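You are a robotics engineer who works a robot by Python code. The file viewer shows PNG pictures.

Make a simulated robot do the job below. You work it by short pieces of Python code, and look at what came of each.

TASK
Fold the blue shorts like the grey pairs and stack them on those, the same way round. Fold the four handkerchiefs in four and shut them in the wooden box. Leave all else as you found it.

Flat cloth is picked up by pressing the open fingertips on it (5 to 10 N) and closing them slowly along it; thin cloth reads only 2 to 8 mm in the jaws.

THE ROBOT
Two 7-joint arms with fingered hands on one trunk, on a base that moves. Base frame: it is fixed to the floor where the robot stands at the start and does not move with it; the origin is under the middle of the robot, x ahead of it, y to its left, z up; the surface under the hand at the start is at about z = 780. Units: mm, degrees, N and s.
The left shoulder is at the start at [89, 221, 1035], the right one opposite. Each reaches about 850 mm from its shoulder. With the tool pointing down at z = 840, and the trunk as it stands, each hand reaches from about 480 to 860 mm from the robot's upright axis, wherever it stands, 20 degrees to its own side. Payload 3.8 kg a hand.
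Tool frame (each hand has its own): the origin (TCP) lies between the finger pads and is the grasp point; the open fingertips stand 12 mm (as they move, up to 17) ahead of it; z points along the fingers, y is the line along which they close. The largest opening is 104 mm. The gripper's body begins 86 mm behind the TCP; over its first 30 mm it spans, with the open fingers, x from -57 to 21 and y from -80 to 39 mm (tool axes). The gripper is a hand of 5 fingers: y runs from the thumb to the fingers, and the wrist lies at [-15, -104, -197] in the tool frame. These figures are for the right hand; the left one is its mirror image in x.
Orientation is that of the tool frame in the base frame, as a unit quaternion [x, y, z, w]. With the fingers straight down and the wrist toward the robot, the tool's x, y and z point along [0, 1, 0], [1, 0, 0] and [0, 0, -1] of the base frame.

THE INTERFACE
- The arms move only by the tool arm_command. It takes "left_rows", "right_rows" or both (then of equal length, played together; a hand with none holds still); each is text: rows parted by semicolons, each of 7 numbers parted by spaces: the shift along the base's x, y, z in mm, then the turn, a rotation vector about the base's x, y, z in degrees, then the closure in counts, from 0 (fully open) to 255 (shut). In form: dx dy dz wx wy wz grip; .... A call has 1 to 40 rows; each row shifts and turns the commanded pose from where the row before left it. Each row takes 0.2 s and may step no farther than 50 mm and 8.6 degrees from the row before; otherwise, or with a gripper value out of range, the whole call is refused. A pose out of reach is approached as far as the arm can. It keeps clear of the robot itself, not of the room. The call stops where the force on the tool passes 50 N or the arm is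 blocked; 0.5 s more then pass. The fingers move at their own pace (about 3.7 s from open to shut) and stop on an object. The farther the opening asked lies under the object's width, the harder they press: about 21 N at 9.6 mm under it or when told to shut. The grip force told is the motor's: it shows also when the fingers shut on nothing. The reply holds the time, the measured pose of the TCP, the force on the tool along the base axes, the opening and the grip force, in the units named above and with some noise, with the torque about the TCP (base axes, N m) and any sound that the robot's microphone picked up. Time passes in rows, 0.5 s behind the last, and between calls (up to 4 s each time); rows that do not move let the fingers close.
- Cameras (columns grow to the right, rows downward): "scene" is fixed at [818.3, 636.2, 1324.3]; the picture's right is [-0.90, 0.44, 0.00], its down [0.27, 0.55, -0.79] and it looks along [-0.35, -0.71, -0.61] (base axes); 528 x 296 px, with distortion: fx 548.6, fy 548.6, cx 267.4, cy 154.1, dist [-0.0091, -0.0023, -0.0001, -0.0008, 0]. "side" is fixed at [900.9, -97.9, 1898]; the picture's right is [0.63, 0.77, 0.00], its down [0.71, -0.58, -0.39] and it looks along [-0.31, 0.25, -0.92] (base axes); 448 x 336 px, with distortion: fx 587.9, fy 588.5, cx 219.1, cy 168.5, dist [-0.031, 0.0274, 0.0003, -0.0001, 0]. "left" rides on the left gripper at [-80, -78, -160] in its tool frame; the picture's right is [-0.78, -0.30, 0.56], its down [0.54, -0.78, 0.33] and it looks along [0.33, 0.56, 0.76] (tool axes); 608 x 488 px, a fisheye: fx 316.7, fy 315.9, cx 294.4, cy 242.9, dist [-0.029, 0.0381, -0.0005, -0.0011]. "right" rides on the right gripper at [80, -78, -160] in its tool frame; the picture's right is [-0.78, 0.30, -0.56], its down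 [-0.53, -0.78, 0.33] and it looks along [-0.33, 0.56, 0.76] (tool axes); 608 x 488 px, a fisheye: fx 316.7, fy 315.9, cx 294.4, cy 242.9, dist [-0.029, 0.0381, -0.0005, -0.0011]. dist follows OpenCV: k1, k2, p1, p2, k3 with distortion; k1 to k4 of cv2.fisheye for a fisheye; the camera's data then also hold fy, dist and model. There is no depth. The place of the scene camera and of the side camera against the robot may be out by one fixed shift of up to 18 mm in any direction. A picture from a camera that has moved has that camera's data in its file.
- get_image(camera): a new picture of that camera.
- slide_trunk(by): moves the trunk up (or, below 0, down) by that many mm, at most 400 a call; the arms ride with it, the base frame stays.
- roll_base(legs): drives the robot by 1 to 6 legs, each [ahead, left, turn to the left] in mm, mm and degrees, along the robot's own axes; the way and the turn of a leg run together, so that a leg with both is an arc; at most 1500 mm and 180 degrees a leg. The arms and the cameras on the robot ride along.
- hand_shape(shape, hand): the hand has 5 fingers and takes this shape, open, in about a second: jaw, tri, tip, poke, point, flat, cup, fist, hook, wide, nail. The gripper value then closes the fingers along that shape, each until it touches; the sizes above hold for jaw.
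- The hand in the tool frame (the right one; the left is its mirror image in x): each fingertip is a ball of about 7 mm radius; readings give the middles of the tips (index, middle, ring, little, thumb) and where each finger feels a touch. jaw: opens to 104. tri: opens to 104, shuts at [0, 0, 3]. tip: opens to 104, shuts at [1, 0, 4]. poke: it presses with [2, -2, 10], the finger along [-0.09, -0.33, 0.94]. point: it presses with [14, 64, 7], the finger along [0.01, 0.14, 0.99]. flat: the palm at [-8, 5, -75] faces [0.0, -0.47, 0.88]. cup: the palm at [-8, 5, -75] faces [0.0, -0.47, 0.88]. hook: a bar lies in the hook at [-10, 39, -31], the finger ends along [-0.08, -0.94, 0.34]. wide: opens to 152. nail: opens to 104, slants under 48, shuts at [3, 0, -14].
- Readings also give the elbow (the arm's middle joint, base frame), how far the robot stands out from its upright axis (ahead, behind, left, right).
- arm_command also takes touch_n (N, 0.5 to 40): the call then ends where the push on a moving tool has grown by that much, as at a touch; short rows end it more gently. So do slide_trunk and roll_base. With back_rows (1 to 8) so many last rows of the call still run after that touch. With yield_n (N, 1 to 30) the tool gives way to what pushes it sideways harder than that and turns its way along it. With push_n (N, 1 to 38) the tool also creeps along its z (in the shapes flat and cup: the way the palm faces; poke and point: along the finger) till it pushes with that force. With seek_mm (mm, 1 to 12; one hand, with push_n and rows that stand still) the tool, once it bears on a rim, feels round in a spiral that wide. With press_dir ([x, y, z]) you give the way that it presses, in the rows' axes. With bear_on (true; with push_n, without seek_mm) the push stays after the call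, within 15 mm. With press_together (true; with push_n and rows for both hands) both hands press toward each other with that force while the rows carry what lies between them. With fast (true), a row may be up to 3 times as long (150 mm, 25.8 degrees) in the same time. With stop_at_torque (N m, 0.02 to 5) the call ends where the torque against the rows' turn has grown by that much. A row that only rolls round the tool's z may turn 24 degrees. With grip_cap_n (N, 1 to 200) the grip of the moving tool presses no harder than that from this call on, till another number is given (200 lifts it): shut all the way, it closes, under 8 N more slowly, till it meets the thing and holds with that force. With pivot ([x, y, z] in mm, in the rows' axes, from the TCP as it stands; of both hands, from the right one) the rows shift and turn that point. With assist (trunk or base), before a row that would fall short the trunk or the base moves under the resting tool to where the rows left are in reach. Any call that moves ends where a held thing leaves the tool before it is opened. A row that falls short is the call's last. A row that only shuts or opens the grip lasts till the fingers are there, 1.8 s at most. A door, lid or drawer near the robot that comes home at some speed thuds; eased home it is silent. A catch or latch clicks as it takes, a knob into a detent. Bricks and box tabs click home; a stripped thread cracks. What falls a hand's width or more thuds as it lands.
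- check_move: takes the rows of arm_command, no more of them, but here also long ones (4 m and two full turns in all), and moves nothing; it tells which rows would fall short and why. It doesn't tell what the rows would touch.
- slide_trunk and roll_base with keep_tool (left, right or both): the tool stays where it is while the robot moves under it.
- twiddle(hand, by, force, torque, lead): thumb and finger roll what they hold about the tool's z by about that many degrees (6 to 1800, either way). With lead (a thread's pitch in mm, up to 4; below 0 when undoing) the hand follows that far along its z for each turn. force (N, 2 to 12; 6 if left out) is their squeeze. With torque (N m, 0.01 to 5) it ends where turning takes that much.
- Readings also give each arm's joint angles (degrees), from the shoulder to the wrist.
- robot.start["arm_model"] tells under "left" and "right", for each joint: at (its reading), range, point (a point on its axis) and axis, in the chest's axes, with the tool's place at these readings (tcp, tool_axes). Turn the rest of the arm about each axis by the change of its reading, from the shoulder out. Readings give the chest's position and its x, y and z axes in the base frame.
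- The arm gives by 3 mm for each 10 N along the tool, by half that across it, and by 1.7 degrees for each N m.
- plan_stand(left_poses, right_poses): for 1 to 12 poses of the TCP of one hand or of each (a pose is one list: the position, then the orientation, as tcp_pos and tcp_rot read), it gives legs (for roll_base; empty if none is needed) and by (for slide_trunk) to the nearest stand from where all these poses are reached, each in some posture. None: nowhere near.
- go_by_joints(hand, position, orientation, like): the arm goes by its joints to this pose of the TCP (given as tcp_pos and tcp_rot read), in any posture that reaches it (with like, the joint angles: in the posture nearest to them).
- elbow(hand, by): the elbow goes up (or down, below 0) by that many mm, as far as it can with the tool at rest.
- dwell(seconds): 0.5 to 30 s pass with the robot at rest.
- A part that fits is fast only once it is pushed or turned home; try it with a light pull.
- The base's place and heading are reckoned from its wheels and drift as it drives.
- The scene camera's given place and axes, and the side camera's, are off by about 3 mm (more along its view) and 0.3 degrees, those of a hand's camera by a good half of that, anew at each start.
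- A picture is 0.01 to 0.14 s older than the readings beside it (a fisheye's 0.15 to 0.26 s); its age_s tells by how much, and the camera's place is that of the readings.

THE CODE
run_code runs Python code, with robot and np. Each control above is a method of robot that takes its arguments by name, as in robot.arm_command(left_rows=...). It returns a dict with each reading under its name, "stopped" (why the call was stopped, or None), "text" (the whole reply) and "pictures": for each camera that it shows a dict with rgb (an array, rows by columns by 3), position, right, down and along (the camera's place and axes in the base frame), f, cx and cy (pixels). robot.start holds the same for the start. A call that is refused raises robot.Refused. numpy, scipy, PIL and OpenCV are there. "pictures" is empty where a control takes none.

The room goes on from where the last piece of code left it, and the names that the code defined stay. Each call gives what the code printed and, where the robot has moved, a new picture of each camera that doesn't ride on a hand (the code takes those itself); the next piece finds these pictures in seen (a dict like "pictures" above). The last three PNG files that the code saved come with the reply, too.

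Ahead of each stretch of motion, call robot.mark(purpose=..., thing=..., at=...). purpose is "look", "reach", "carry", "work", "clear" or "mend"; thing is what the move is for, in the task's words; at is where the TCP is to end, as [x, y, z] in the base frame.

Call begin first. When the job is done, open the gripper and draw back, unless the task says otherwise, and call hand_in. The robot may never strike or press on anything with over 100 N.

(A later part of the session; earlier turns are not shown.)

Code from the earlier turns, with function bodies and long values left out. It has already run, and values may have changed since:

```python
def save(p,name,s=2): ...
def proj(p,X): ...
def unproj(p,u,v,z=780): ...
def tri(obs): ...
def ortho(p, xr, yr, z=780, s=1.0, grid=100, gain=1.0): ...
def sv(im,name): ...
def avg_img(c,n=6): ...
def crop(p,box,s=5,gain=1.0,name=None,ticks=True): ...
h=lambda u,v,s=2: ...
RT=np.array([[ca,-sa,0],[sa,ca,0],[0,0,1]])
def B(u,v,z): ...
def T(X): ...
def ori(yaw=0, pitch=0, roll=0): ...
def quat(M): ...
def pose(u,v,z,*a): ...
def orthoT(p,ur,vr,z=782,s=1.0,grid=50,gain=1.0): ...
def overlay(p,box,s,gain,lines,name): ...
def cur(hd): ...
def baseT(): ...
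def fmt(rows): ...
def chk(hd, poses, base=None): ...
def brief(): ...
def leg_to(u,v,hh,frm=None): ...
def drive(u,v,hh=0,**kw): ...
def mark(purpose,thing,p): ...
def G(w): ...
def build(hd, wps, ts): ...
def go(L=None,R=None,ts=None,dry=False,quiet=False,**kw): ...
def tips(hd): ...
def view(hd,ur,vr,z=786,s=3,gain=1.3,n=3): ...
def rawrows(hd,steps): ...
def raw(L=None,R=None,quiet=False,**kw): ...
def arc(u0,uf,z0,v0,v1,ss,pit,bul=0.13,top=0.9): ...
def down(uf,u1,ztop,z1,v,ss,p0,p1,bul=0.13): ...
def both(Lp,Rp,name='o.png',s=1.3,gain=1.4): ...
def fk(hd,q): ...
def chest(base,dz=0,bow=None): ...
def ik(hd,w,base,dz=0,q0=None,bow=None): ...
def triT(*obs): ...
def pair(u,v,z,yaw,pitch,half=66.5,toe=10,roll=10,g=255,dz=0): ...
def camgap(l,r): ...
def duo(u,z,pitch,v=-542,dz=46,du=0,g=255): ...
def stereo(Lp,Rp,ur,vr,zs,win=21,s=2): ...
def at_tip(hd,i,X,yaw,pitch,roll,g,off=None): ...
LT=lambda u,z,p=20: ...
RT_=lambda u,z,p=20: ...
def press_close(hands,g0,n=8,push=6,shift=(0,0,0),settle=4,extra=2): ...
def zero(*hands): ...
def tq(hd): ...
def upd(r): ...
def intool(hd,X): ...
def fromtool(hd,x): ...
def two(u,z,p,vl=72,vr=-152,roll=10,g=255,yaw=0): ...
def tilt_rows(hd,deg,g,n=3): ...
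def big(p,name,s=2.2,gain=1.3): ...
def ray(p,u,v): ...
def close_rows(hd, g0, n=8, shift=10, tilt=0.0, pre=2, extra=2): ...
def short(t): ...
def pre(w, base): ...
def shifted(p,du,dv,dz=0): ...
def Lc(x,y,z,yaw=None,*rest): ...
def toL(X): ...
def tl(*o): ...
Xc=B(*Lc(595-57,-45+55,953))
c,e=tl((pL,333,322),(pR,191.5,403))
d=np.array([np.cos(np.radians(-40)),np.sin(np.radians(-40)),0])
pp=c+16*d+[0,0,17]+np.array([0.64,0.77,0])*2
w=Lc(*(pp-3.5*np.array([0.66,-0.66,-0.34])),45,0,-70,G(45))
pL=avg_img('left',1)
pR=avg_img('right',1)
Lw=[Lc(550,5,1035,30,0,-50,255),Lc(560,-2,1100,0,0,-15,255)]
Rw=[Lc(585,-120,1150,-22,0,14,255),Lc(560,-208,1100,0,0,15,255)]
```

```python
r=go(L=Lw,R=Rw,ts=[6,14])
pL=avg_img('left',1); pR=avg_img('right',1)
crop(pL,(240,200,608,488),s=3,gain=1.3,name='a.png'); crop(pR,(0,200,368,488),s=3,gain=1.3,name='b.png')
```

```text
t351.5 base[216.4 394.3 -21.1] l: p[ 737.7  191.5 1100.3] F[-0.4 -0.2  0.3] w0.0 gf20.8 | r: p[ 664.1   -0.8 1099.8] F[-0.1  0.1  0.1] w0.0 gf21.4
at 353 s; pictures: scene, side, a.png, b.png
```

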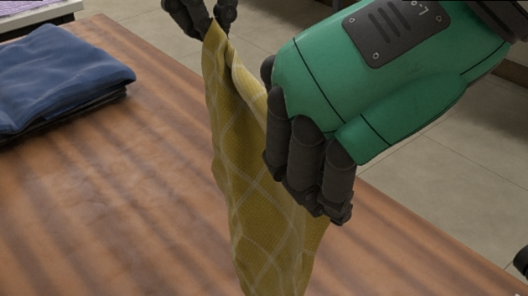

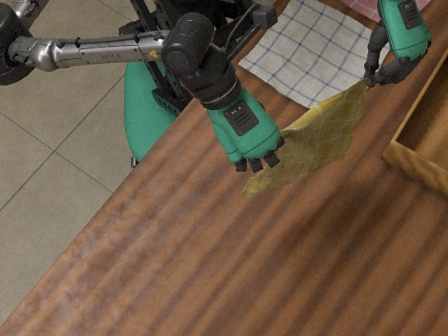

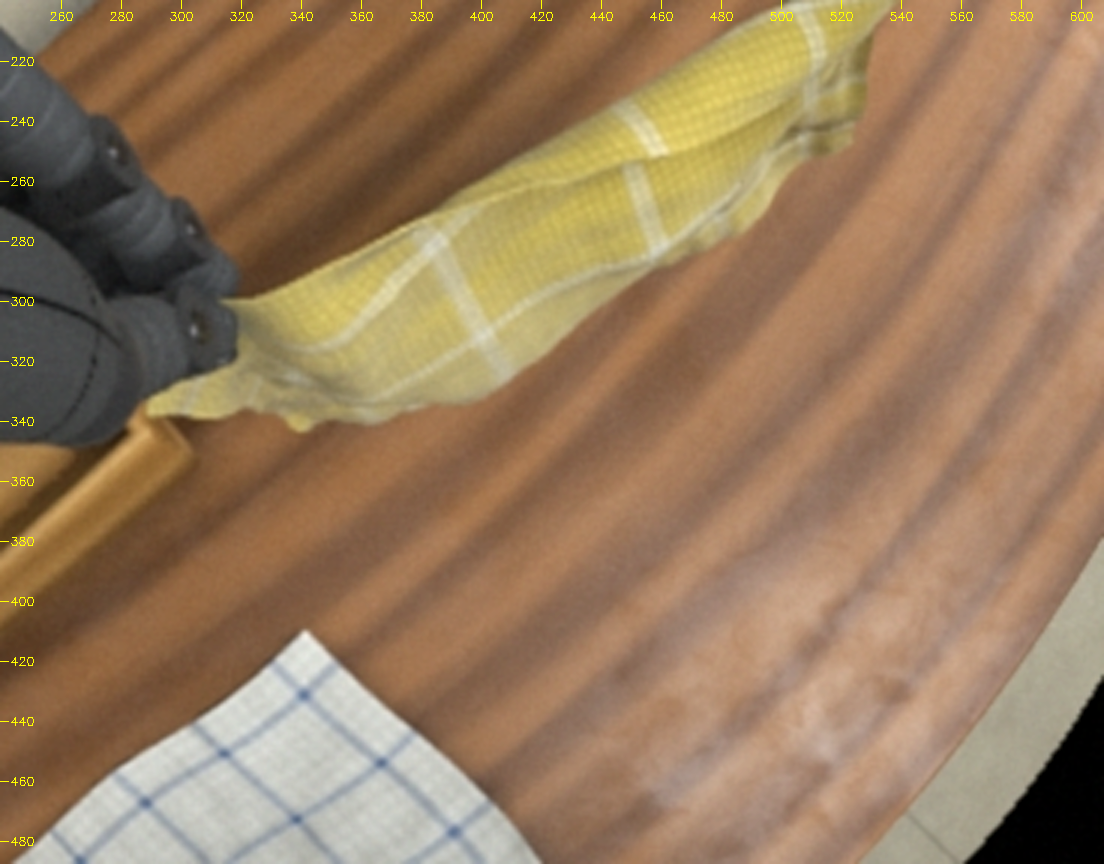

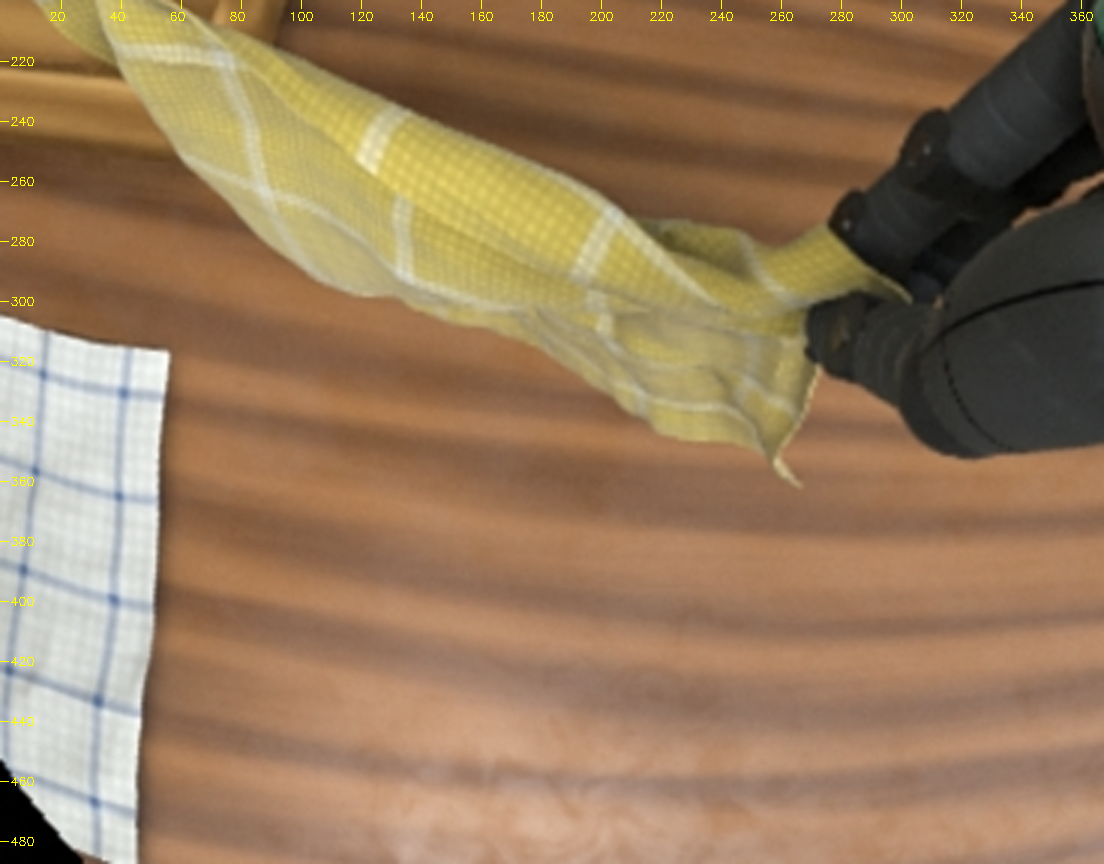

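```python
Lw=[Lc(557,-20,1150,0,0,-12,255),Lc(555,-50,1165,0,0,-10,255),Lc(555,-50,1165,0,0,-10,255)]
Rw=[Lc(557,-178,1030,0,0,45,255),Lc(555,-128,977,0,0,70,255),Lc(555,-140,977,0,0,70,G(48))]
print([round(camgap(a,b)) for a,b in zip(Lw,Rw)],[round(float(np.linalg.norm(np.subtract(a[:3],b[:3])))) for a,b in zip(Lw,Rw)])
mark('mend','yellow handkerchief',Rw[-1][:3])
r=go(L=Lw,R=Rw,ts=[5,10,18])
```

```text
[210, 274, 281] [198, 204, 208]
t359.2 base[216.4 394.3 -21.1] l: p[ 716.1  146.7 1164.8] F[-0.3  0.3  0.2] w0.0 gf21.2 | r: p[683.2  63.  977.3] F[ 0.3 -0.1  0.1] w47.0 gf0.1
at 360 s; pictures: scene, side
```

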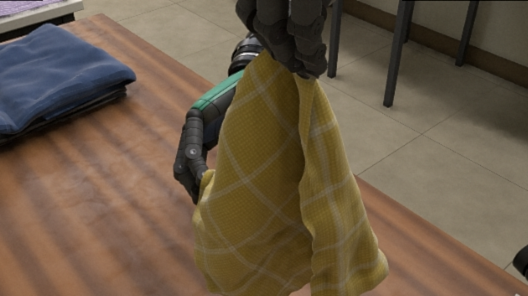

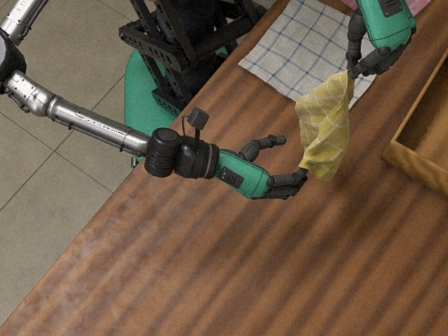

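```python
pL=avg_img('left',2); pR=avg_img('right',2)
crop(pL,(260,200,560,470),s=3,gain=1.3,name='a.png'); crop(pR,(60,130,400,430),s=3,gain=1.5,name='b.png')
```

```text
at 361 s; pictures: a.png, b.png
```

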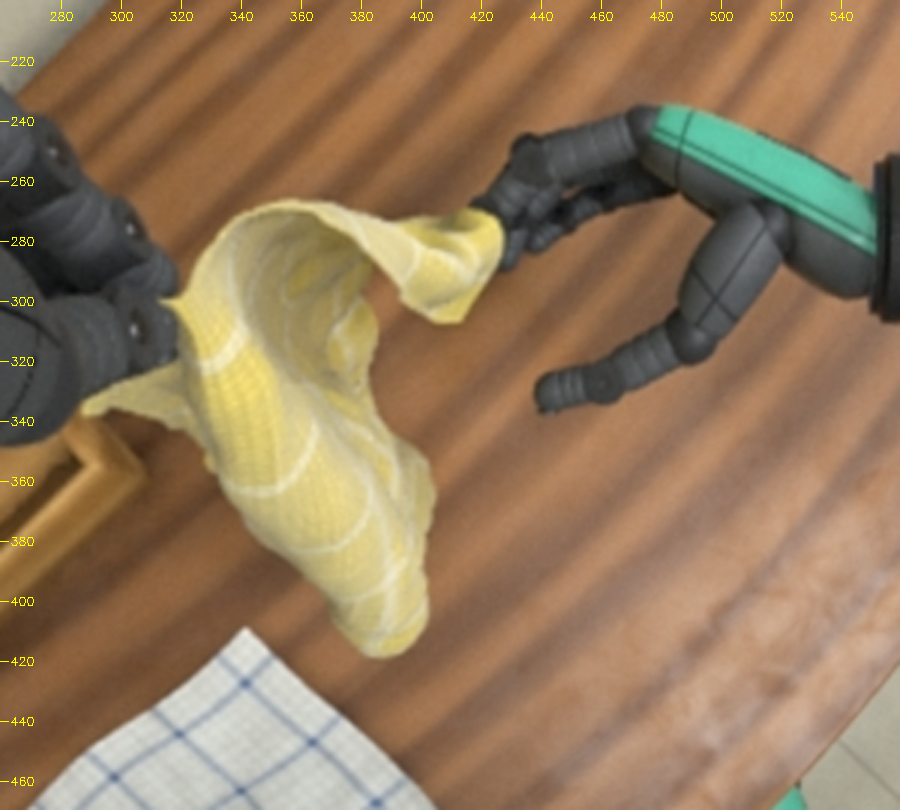

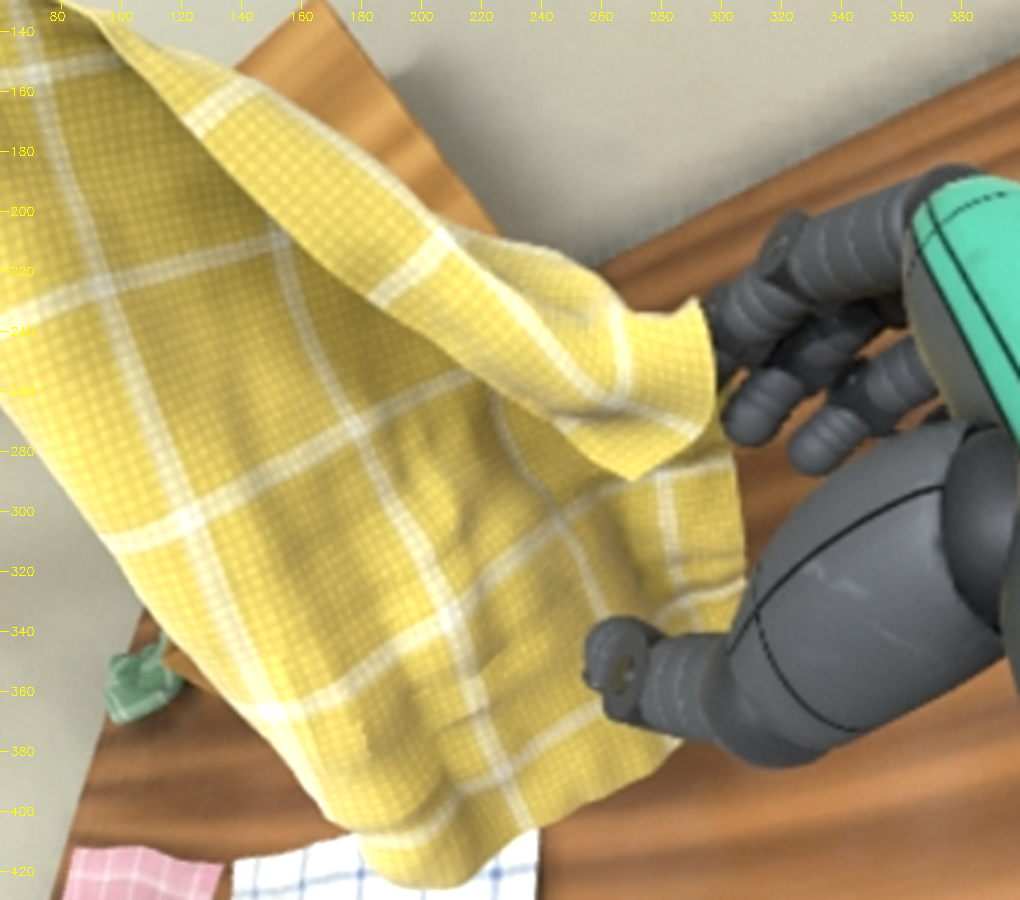

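```python
for nm,a,b in [('corner',(414,307),(270,289)),('top edge',(393,299),(247,270)),('x',(408,287),(265,264)),('e1',(424,290),(294,274))]:
    print(nm,tl((pL,*a),(pR,*b)))
print(toL(tips('right')))
```

```text
corner (array([ 566.5, -119.4,  976.4]), array([0., 0.]))
top edge (array([ 580.5, -100.5,  986.7]), array([3.6, 3.6]))
x (array([ 582.4, -121.3,  990.7]), array([4.8, 4.8]))
e1 (array([ 577. , -138.2,  979. ]), array([1.2, 1.2]))
[[ 585.4 -134.9  981.4]
 [ 586.3 -140.8  965.4]
 [ 586.9 -150.1  951.5]
 [ 588.5 -166.1  942.3]
 [ 523.3 -138.4  975.8]]
at 361 s; pictures: none, as the robot has not moved
```

```python
Rw=[Lc(556,-172,985,-15,0,70,G(48)),Lc(520,-165,980,-45,0,70,G(48))]
mark('mend','yellow handkerchief',Rw[-1][:3])
r=go(R=Rw,ts=[3,9])
```

```text
t363.4 base[216.4 394.3 -21.1] l: p[ 716.3  147.  1164.8] F[-0.7  0.3  0.4] w0.0 gf21.6 | r: p[642.5  53.  980.2] F[ 0.4 -0.   0.2] w47.5 gf0.1
at 364 s; pictures: scene, side
```

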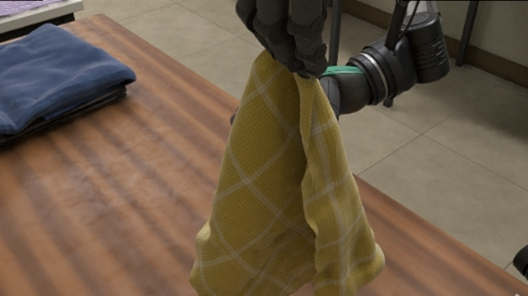

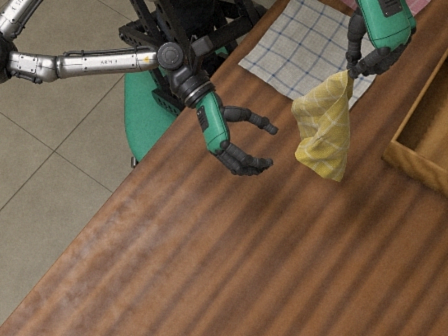

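```python
pL=avg_img('left',2); pR=avg_img('right',2)
crop(pL,(320,230,500,410),s=5,gain=1.3,name='a.png'); crop(pR,(120,130,360,370),s=4,gain=1.5,name='b.png')
```

```text
at 366 s; pictures: a.png, b.png
```

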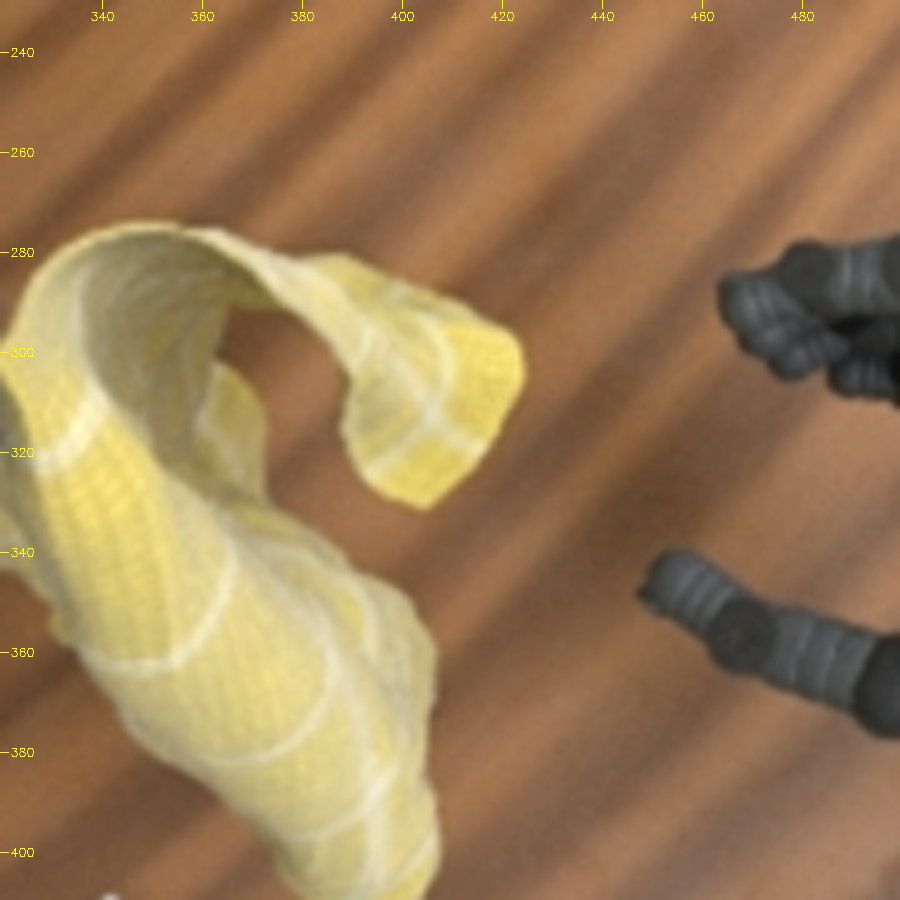

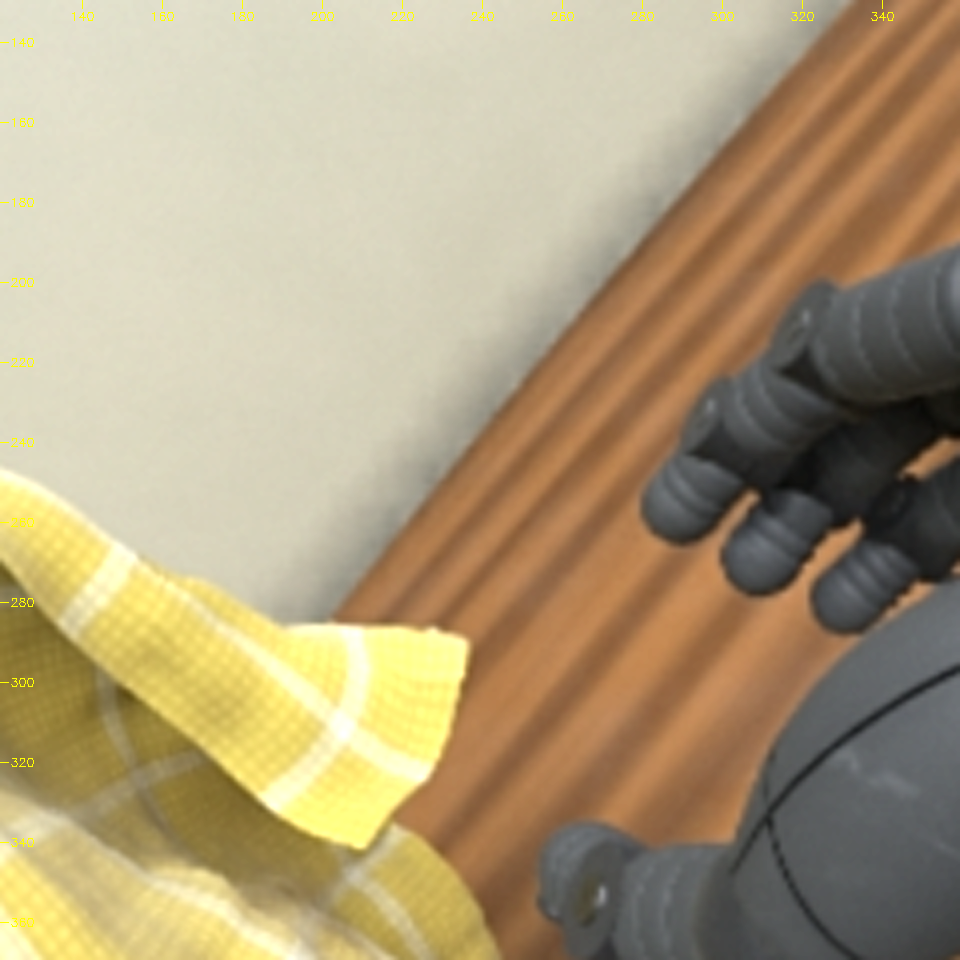

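```python
Q={}
for nm,a,b in [('c',(404.5,331),(210,341.5)),('t1',(392,324),(187,331)),('x',(406,313),(205,311)),('s1',(417,320),(226,323)),('s2',(424,300),(236,290)),('t2',(390,303),(137,289))]:
    Q[nm],e=tl((pL,*a),(pR,*b)); print(nm,Q[nm],e)
n=np.cross(Q['t1']-Q['c'],Q['s1']-Q['c']); print(n/np.linalg.norm(n)*100)
```

```text
c [546.3 -97.  975.2] [0.6 0.6]
t1 [557.3 -87.7 988.1] [1. 1.]
x [ 561.7 -107.6  988. ] [0.3 0.3]
s1 [ 550.9 -115.2  975.6] [0.6 0.6]
s2 [ 567.4 -133.5  980.2] [0.4 0.4]
t2 [ 563.1  -93.6 1039. ] [4.8 4.8]
[ 68.9  16.2 -70.7]
at 366 s; pictures: none, as the robot has not moved
```

```python
for z in(950,900,860): print(z,[toL(T(unproj(pL,a,b,z))).round(0) for a,b in[(405,365),(405,400),(385,340)]])
for yaw,pit,ro in[(0,80,0),(-10,75,0),(0,70,0),(-10,65,15),(-20,80,0)]:
    M=RT.T@ori(*Lc(0,0,0,yaw,pit,ro)[3:]); 
    print((yaw,pit,ro),short(chk('right',[Lc(495,-125,1000,yaw,pit,ro),Lc(556,-104,985,yaw,pit,ro)])))
big(pR,'a.png',1.6,1.4)
```

```text
950 [array([513., -81., 950.]), array([474., -64., 950.]), array([552., -71., 950.])]
900 [array([518., -78., 900.]), array([473., -59., 900.]), array([562., -67., 900.])]
860 [array([521., -76., 860.]), array([473., -55., 860.]), array([570., -64., 860.])]
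(0, 80, 0) every row is in reach
(-10, 75, 0) every row is in reach
(0, 70, 0) every row is in reach
(-10, 65, 15) every row is in reach
(-20, 80, 0) every row is in reach
at 366 s; pictures: scene, side, a.png
```

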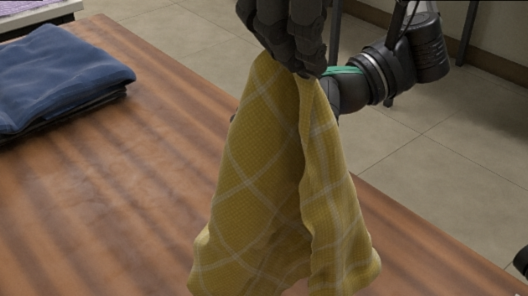

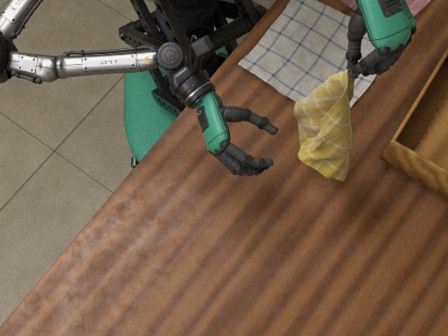

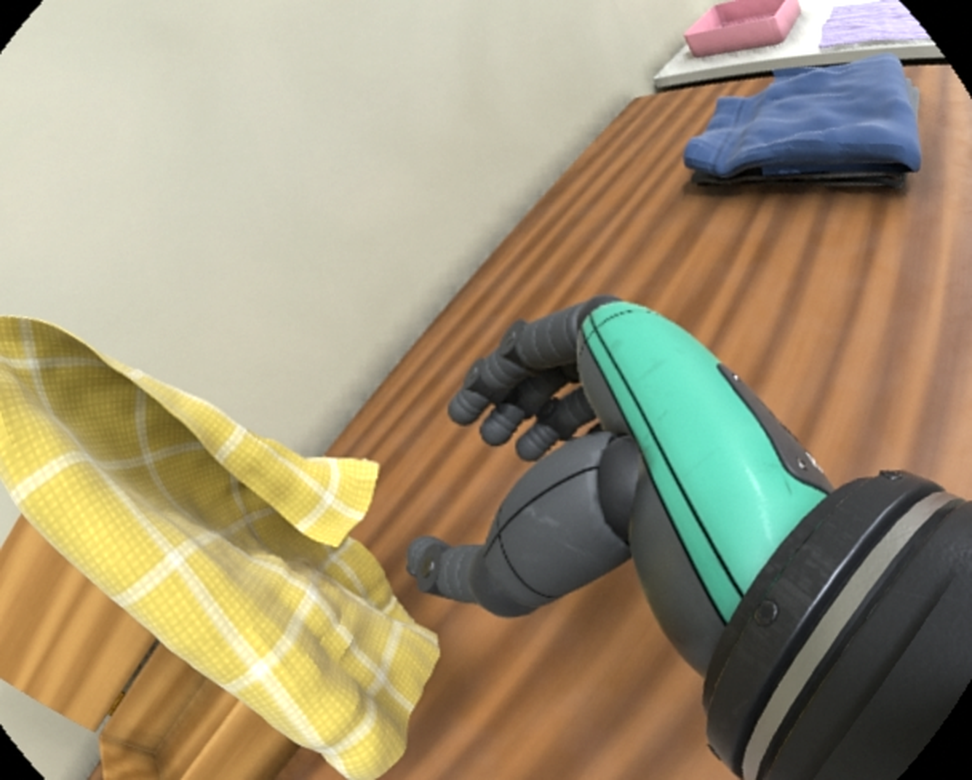

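```python
Rw=[Lc(508,-135,985,-12,50,30,G(40)),Lc(520,-106,980,-8,85,0,G(34))]
mark('mend','yellow handkerchief',Lc(557,-105,985))
go(R=Rw,ts=[8,15],dry=True)
r=go(R=Rw,ts=[8,15]); print(toL(T(np.array(r['right_elbow']))))
pL=avg_img('left',1); pR=avg_img('right',1)
crop(pL,(320,250,520,450),s=4,gain=1.3,name='a.png'); crop(pR,(120,160,360,400),s=4,gain=1.5,name='b.png')
```

```text
right max step 5.6 7.8
every row is in reach
t369.4 base[216.4 394.3 -21.1] l: p[ 716.3  146.9 1164.6] F[-0.4 -0.1  0.4] w0.0 gf20.9 | r: p[663.4 108.9 980. ] F[ 0.5 -0.3  0.3] w35.9 gf0.0  
[ 174.1 -388.8  916. ]
at 369 s; pictures: scene, side, a.png, b.png
```

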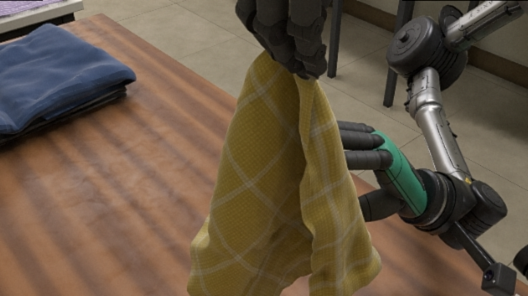

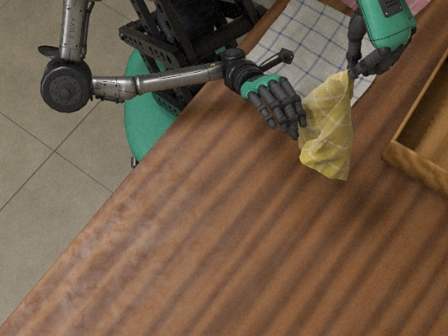

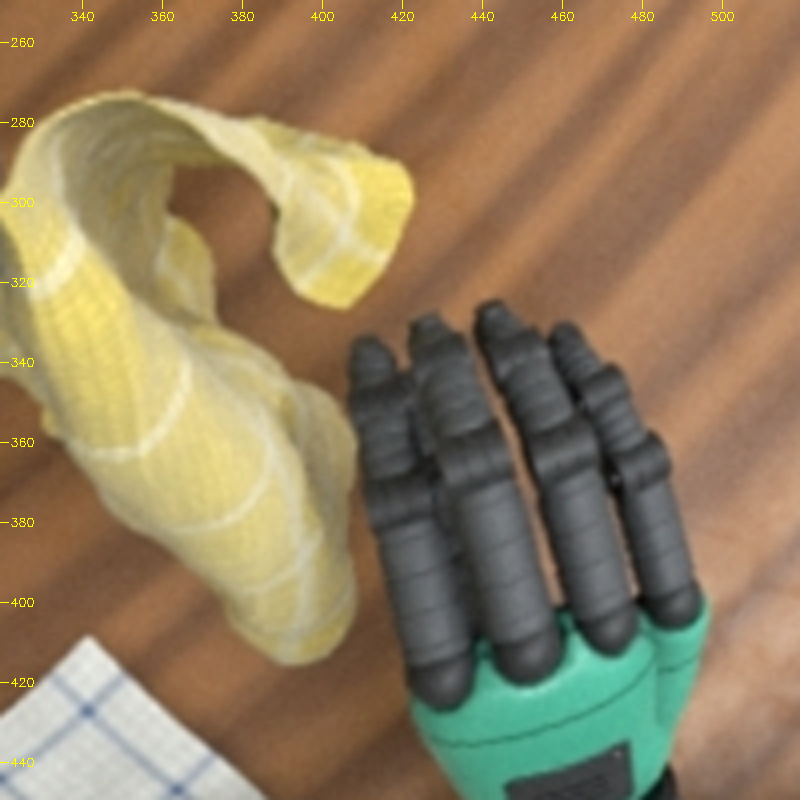

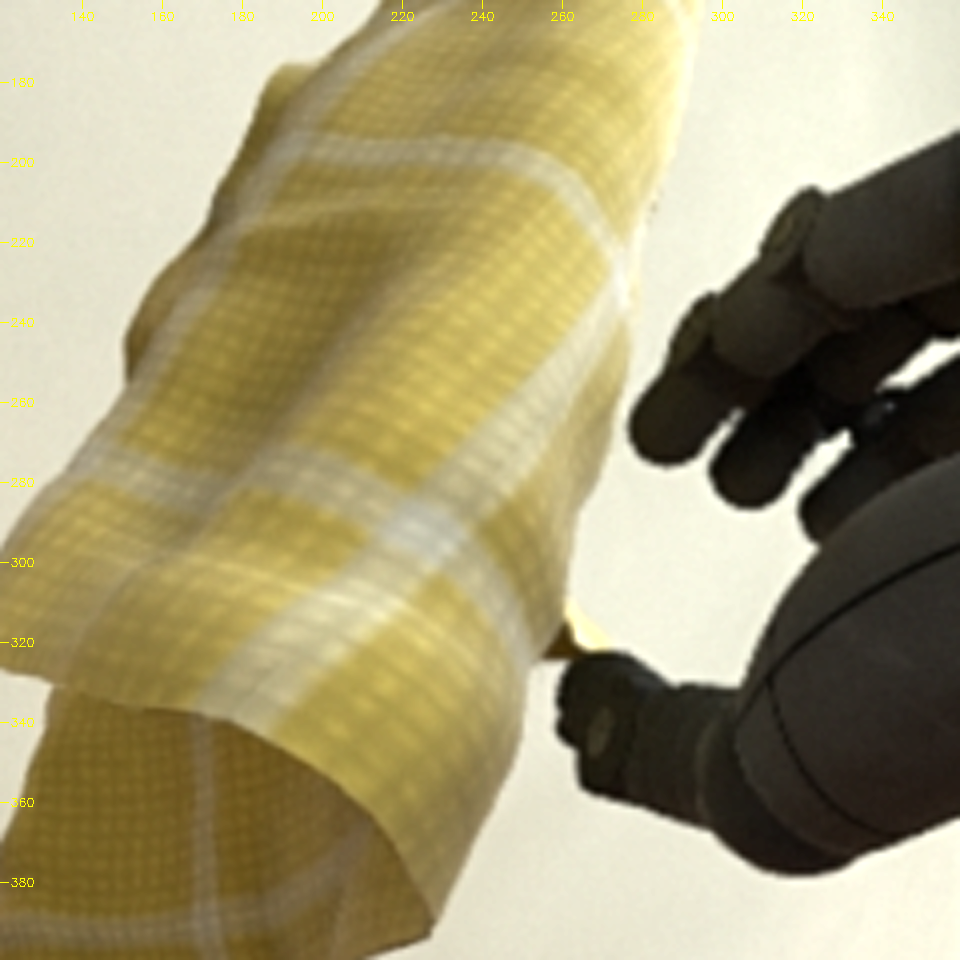

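```python
r=go(R=[Lc(559,-106,983,-8,85,0,G(34))],ts=[5])
pL=avg_img('left',1); pR=avg_img('right',1)
crop(pL,(340,250,480,390),s=6,gain=1.3,name='a.png'); crop(pR,(190,220,350,380),s=5,gain=1.6,name='b.png')
```

```text
t370.7 base[216.4 394.3 -21.1] l: p[ 716.1  146.8 1164.8] F[-0.6 -0.   0.3] w0.0 gf20.8 | r: p[700.1  93.5 983.1] F[ 0.6 -0.5  0.4] w35.9 gf0.0
at 372 s; pictures: scene, side, a.png, b.png
```

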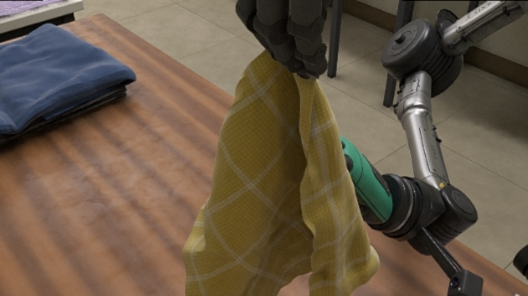

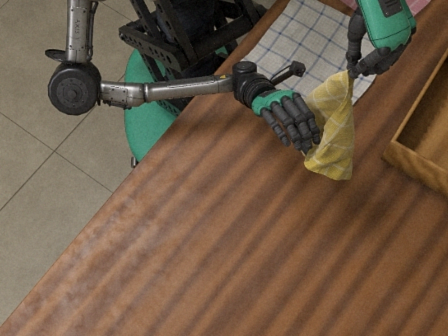

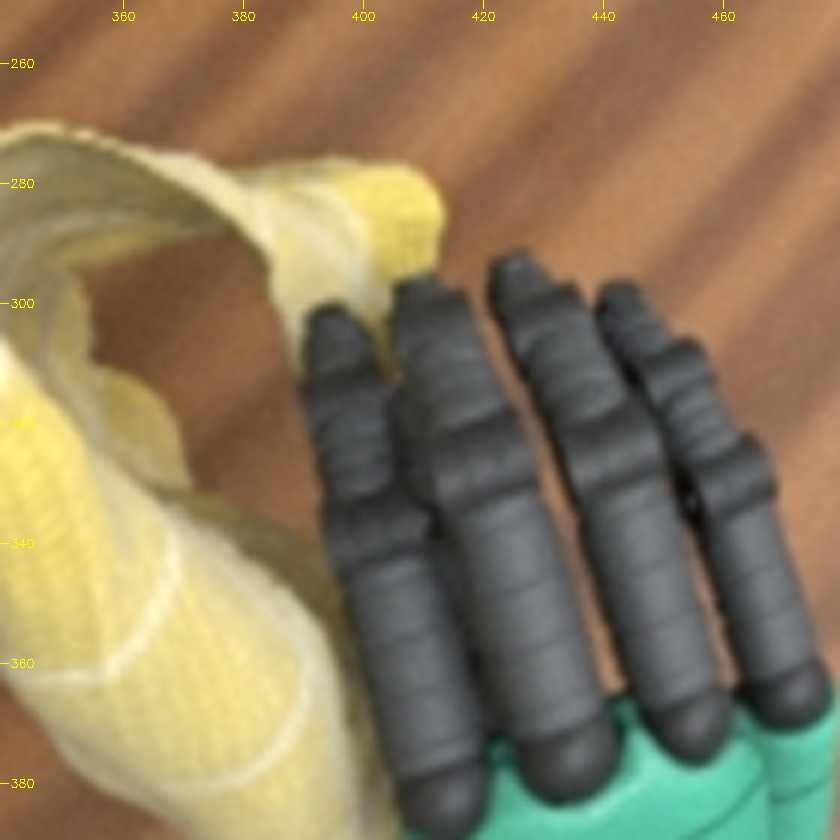

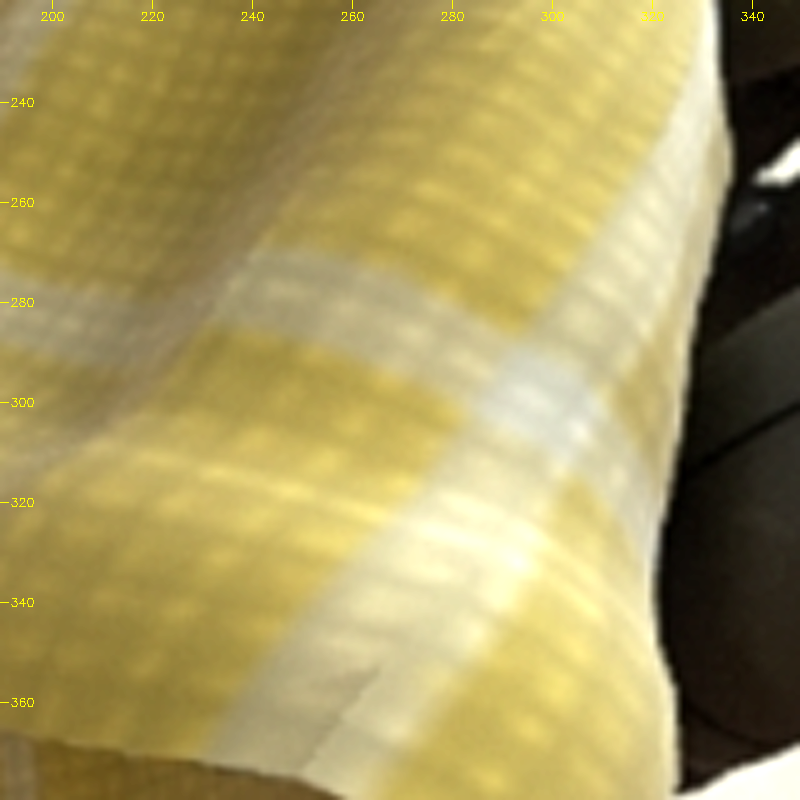

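```python
r=go(R=[Lc(562,-105,982,-8,85,0,G(18)),Lc(566,-104,982,-8,85,0,255),Lc(566,-104,982,-8,85,0,255)],ts=[3,6,8])
pL=avg_img('left',1); crop(pL,(340,250,480,390),s=6,gain=1.3,name='a.png')
Rw=[Lc(562,-160,1020,-4,45,25,255),Lc(558,-200,1085,0,5,28,255)]
Lw=[Lc(555,-30,1140,0,0,-12,255),Lc(558,-2,1085,0,0,-15,255)]
print([round(camgap(a,b)) for a,b in zip(Lw,Rw)],[round(float(np.linalg.norm(np.subtract(a[:3],b[:3])))) for a,b in zip(Lw,Rw)])
go(L=Lw,R=Rw,ts=[7,14],dry=True)
```

```text
t374.6 base[216.4 394.3 -21.1] l: p[ 716.2  146.9 1164.8] F[-0.4 -0.1  0.3] w0.0 gf21.2 | r: p[706.   94.1 981.8] F[ 0.6 -0.2  0.3] w0.0 gf20.7  
[251, 167] [177, 198]
left max step 10.8 0.4
right max step 12.0 7.0
every row is in reach
at 376 s; pictures: scene, side, a.png
```

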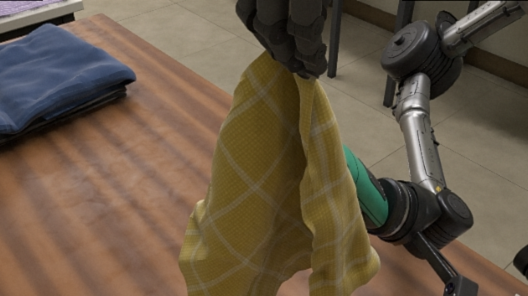

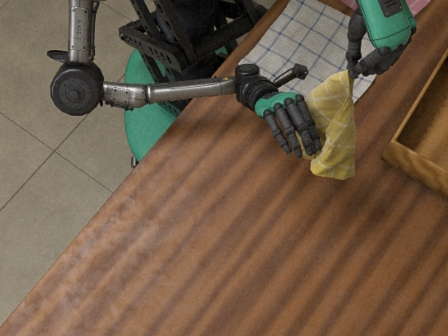

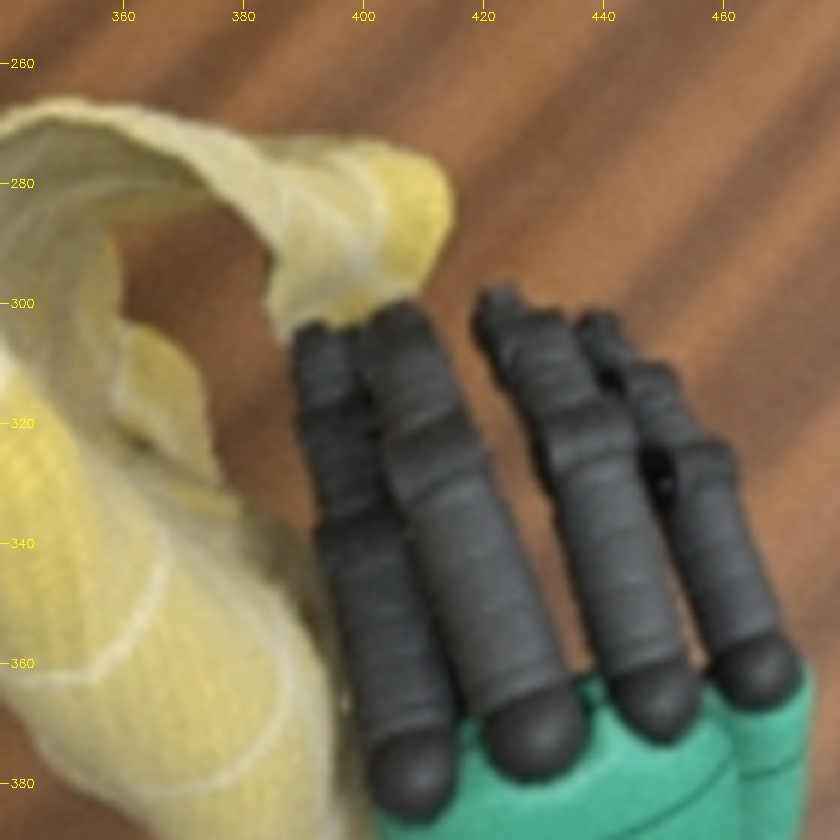

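```python
mark('mend','yellow handkerchief',Rw[-1][:3])
r=go(L=Lw,R=Rw,ts=[7,14])
pL=avg_img('left',1); pR=avg_img('right',1)
crop(pL,(240,170,608,458),s=3,gain=1.3,name='a.png'); crop(pR,(0,170,368,458),s=3,gain=1.3,name='b.png')
```

```text
t379.2 base[216.4 394.3 -21.1] l: p[ 736.5  191.6 1084.9] F[-0.6 -0.   0.5] w0.0 gf21.5 | r: p[ 665.8    7.1 1085.9] F[ 0.2 -0.1  0.3] w0.0 gf3.0
at 381 s; pictures: scene, side, a.png, b.png
```

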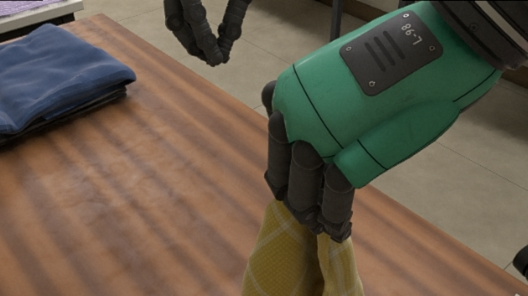

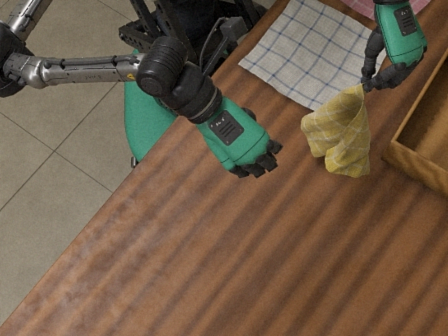

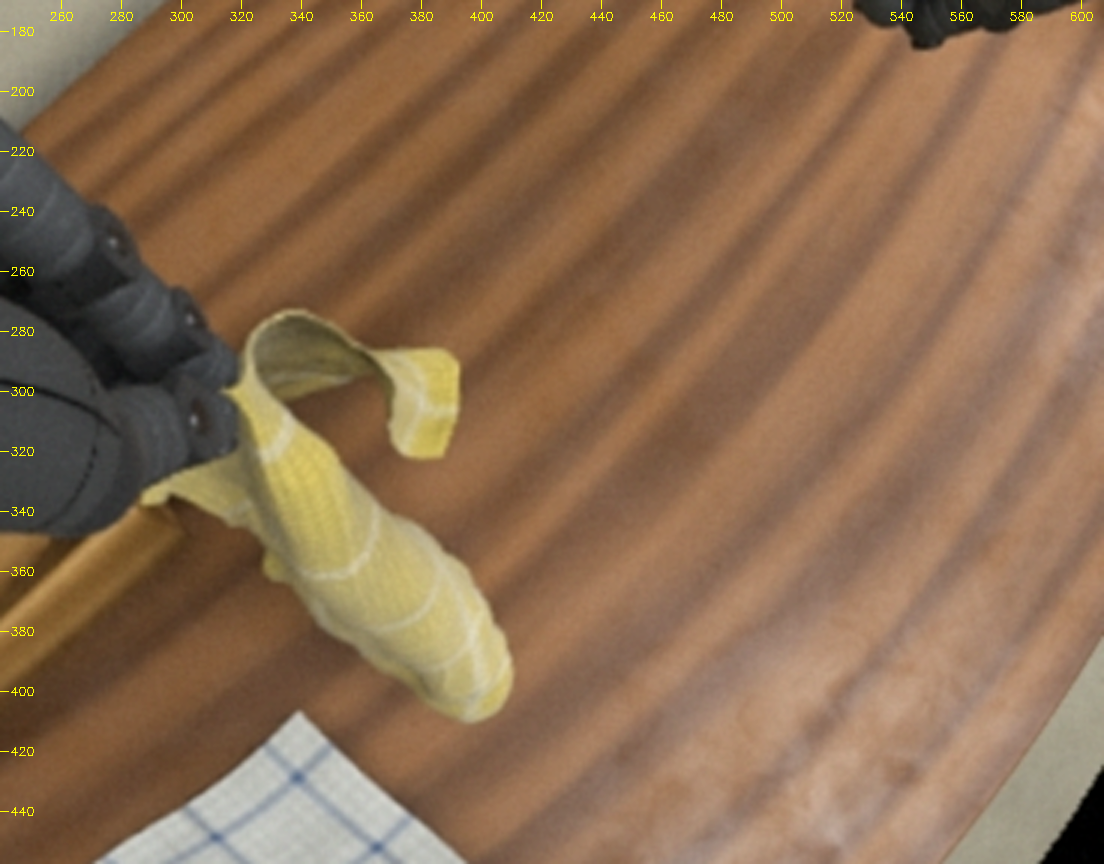

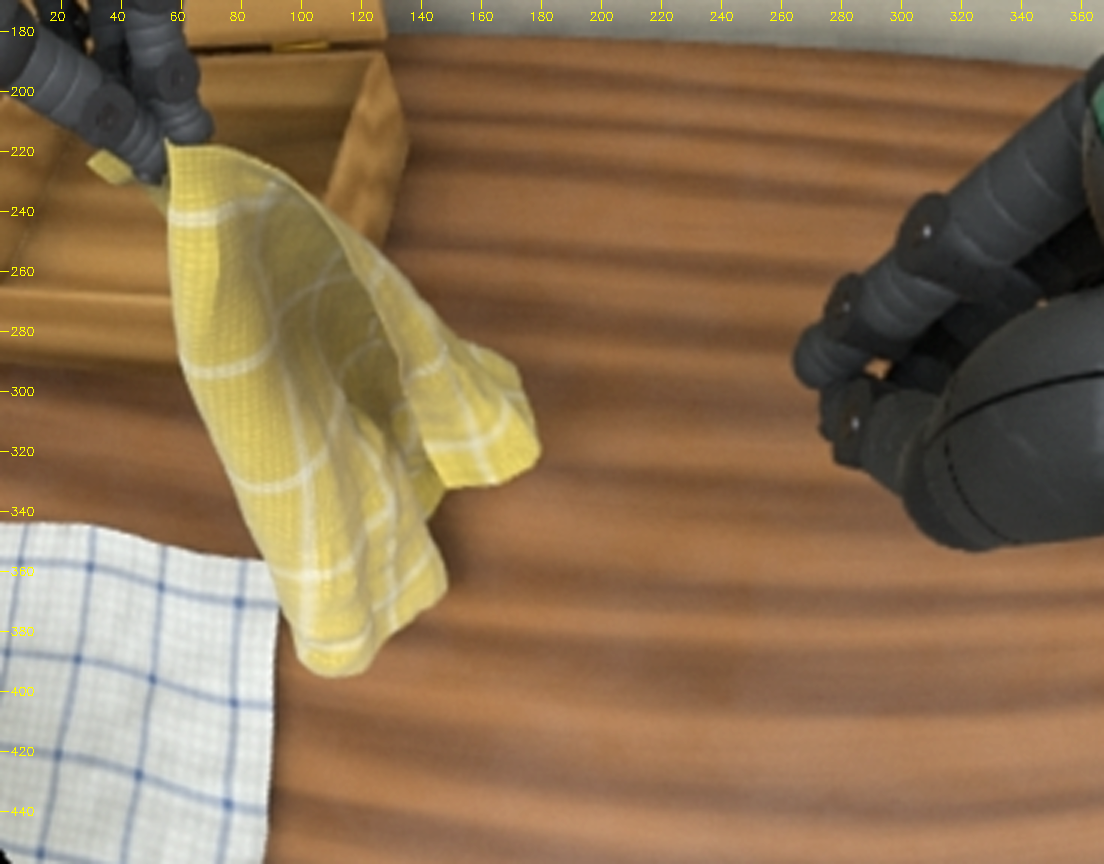

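```python
pL=avg_img('left',2); pR=avg_img('right',2)
crop(pL,(340,260,420,340),s=8,gain=1.2,name='a.png'); crop(pR,(115,270,195,350),s=8,gain=1.2,name='b.png')
for yaw,pit,ro in[(5,105,0),(5,115,0),(10,110,0),(5,110,-15),(5,110,15)]:
    print((yaw,pit,ro),short(chk('right',[Lc(500,-125,1040,yaw,60,ro),Lc(510,-100,1030,yaw,pit,ro),Lc(565,-95,1055,yaw,pit,ro)])))
print(short(chk('left',[Lc(560,-40,1235,0,0,-10)])))
```

```text
(5, 105, 0) right hand would fall short: row 1, 2 (row 1: joint 4 at its end (1 is at the shoulder); short by 26.0 mm and 15.0 degrees; another posture of the arm reaches the last pose; with assist the robot looks for a place from which the rows are in reach)
(5, 115, 0) right hand would fall short: row 1, 2 (row 1: joint 4 at its end (1 is at the shoulder); short by 26.0 mm and 15.0 degrees; another posture of the arm reaches the last pose; with assist the robot looks for a place from which the rows are in reach)
(10, 110, 0) right hand would fall short: row 1, 2 (row 1: joint 4 at its end (1 is at the shoulder); short by 24.0 mm and 13.0 degrees; another posture of the arm reaches the last pose; with assist the robot looks for a place from which the rows are in reach)
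(5, 110, -15) every row is in reach
(5, 110, 15) every row is in reach
every row is in reach
at 381 s; pictures: scene, side, a.png, b.png
```

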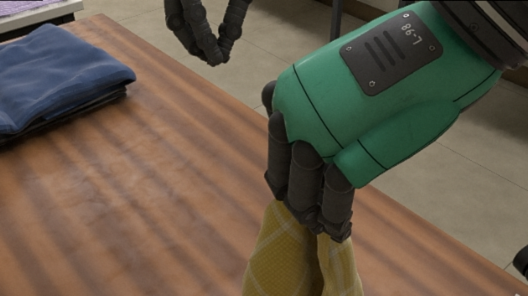

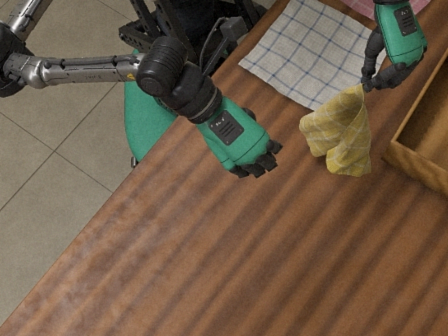

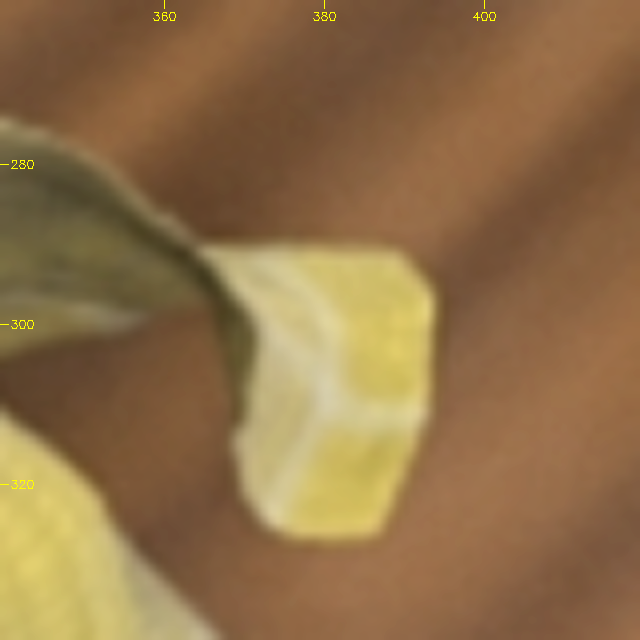

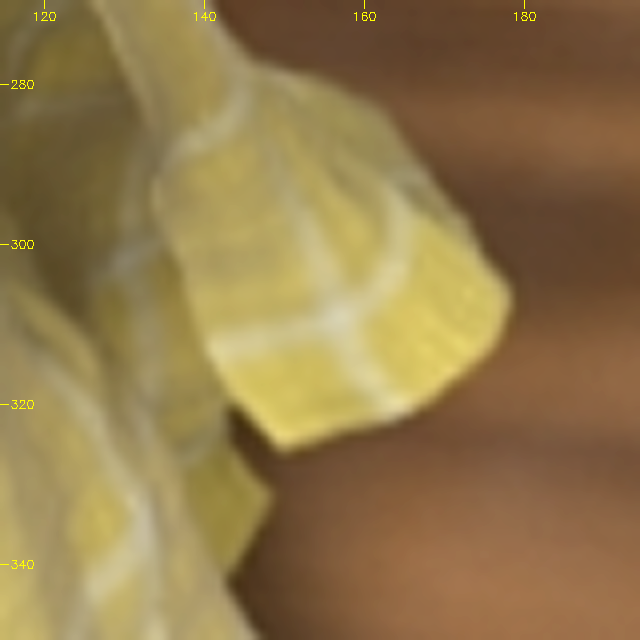

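```python
Lw=[Lc(552,-10,1170,15,0,-12,255),Lc(545,-30,1225,35,0,-10,255),Lc(545,-30,1225,35,0,-10,255)]
Rw=[Lc(560,-190,1070,15,35,25,G(15)),Lc(548,-160,1045,32,72,12,G(30)),Lc(540,-118,1030,45,105,0,G(36))]
print([round(camgap(a,b)) for a,b in zip(Lw,Rw)])
go(L=Lw,R=Rw,ts=[6,12,18],dry=True)
print(short(chk('right',[w[:6] for w in Rw]+[Lc(583,-73,1048,45,105,0)])))
```

```text
[248, 414, 500]
left max step 16.4 3.3
right max step 8.1 6.3
every row is in reach
every row is in reach
at 381 s; pictures: scene, side
```

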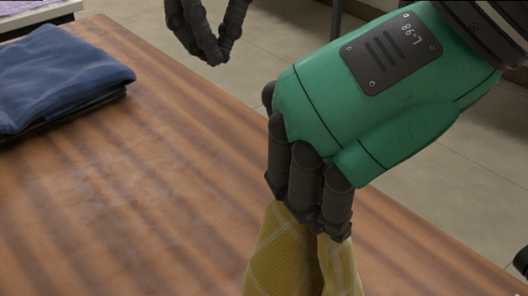

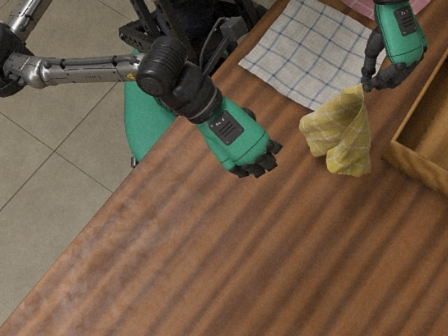

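```python
mark('mend','yellow handkerchief',Rw[-1][:3])
r=go(L=Lw,R=Rw,ts=[6,12,18]); print(toL(T(np.array(r['right_elbow']))))
```

```text
t385.2 base[216.4 394.3 -21.1] l: p[ 714.3  170.2 1224.8] F[-0.2 -0.3 -0.3] w0.0 gf20.7 | r: p[ 677.6   90.  1029.3] F[ 0.5 -0.3  0.3] w35.6 gf0.1  
[ 142.4 -392.7  903. ]
at 386 s; pictures: scene, side
```

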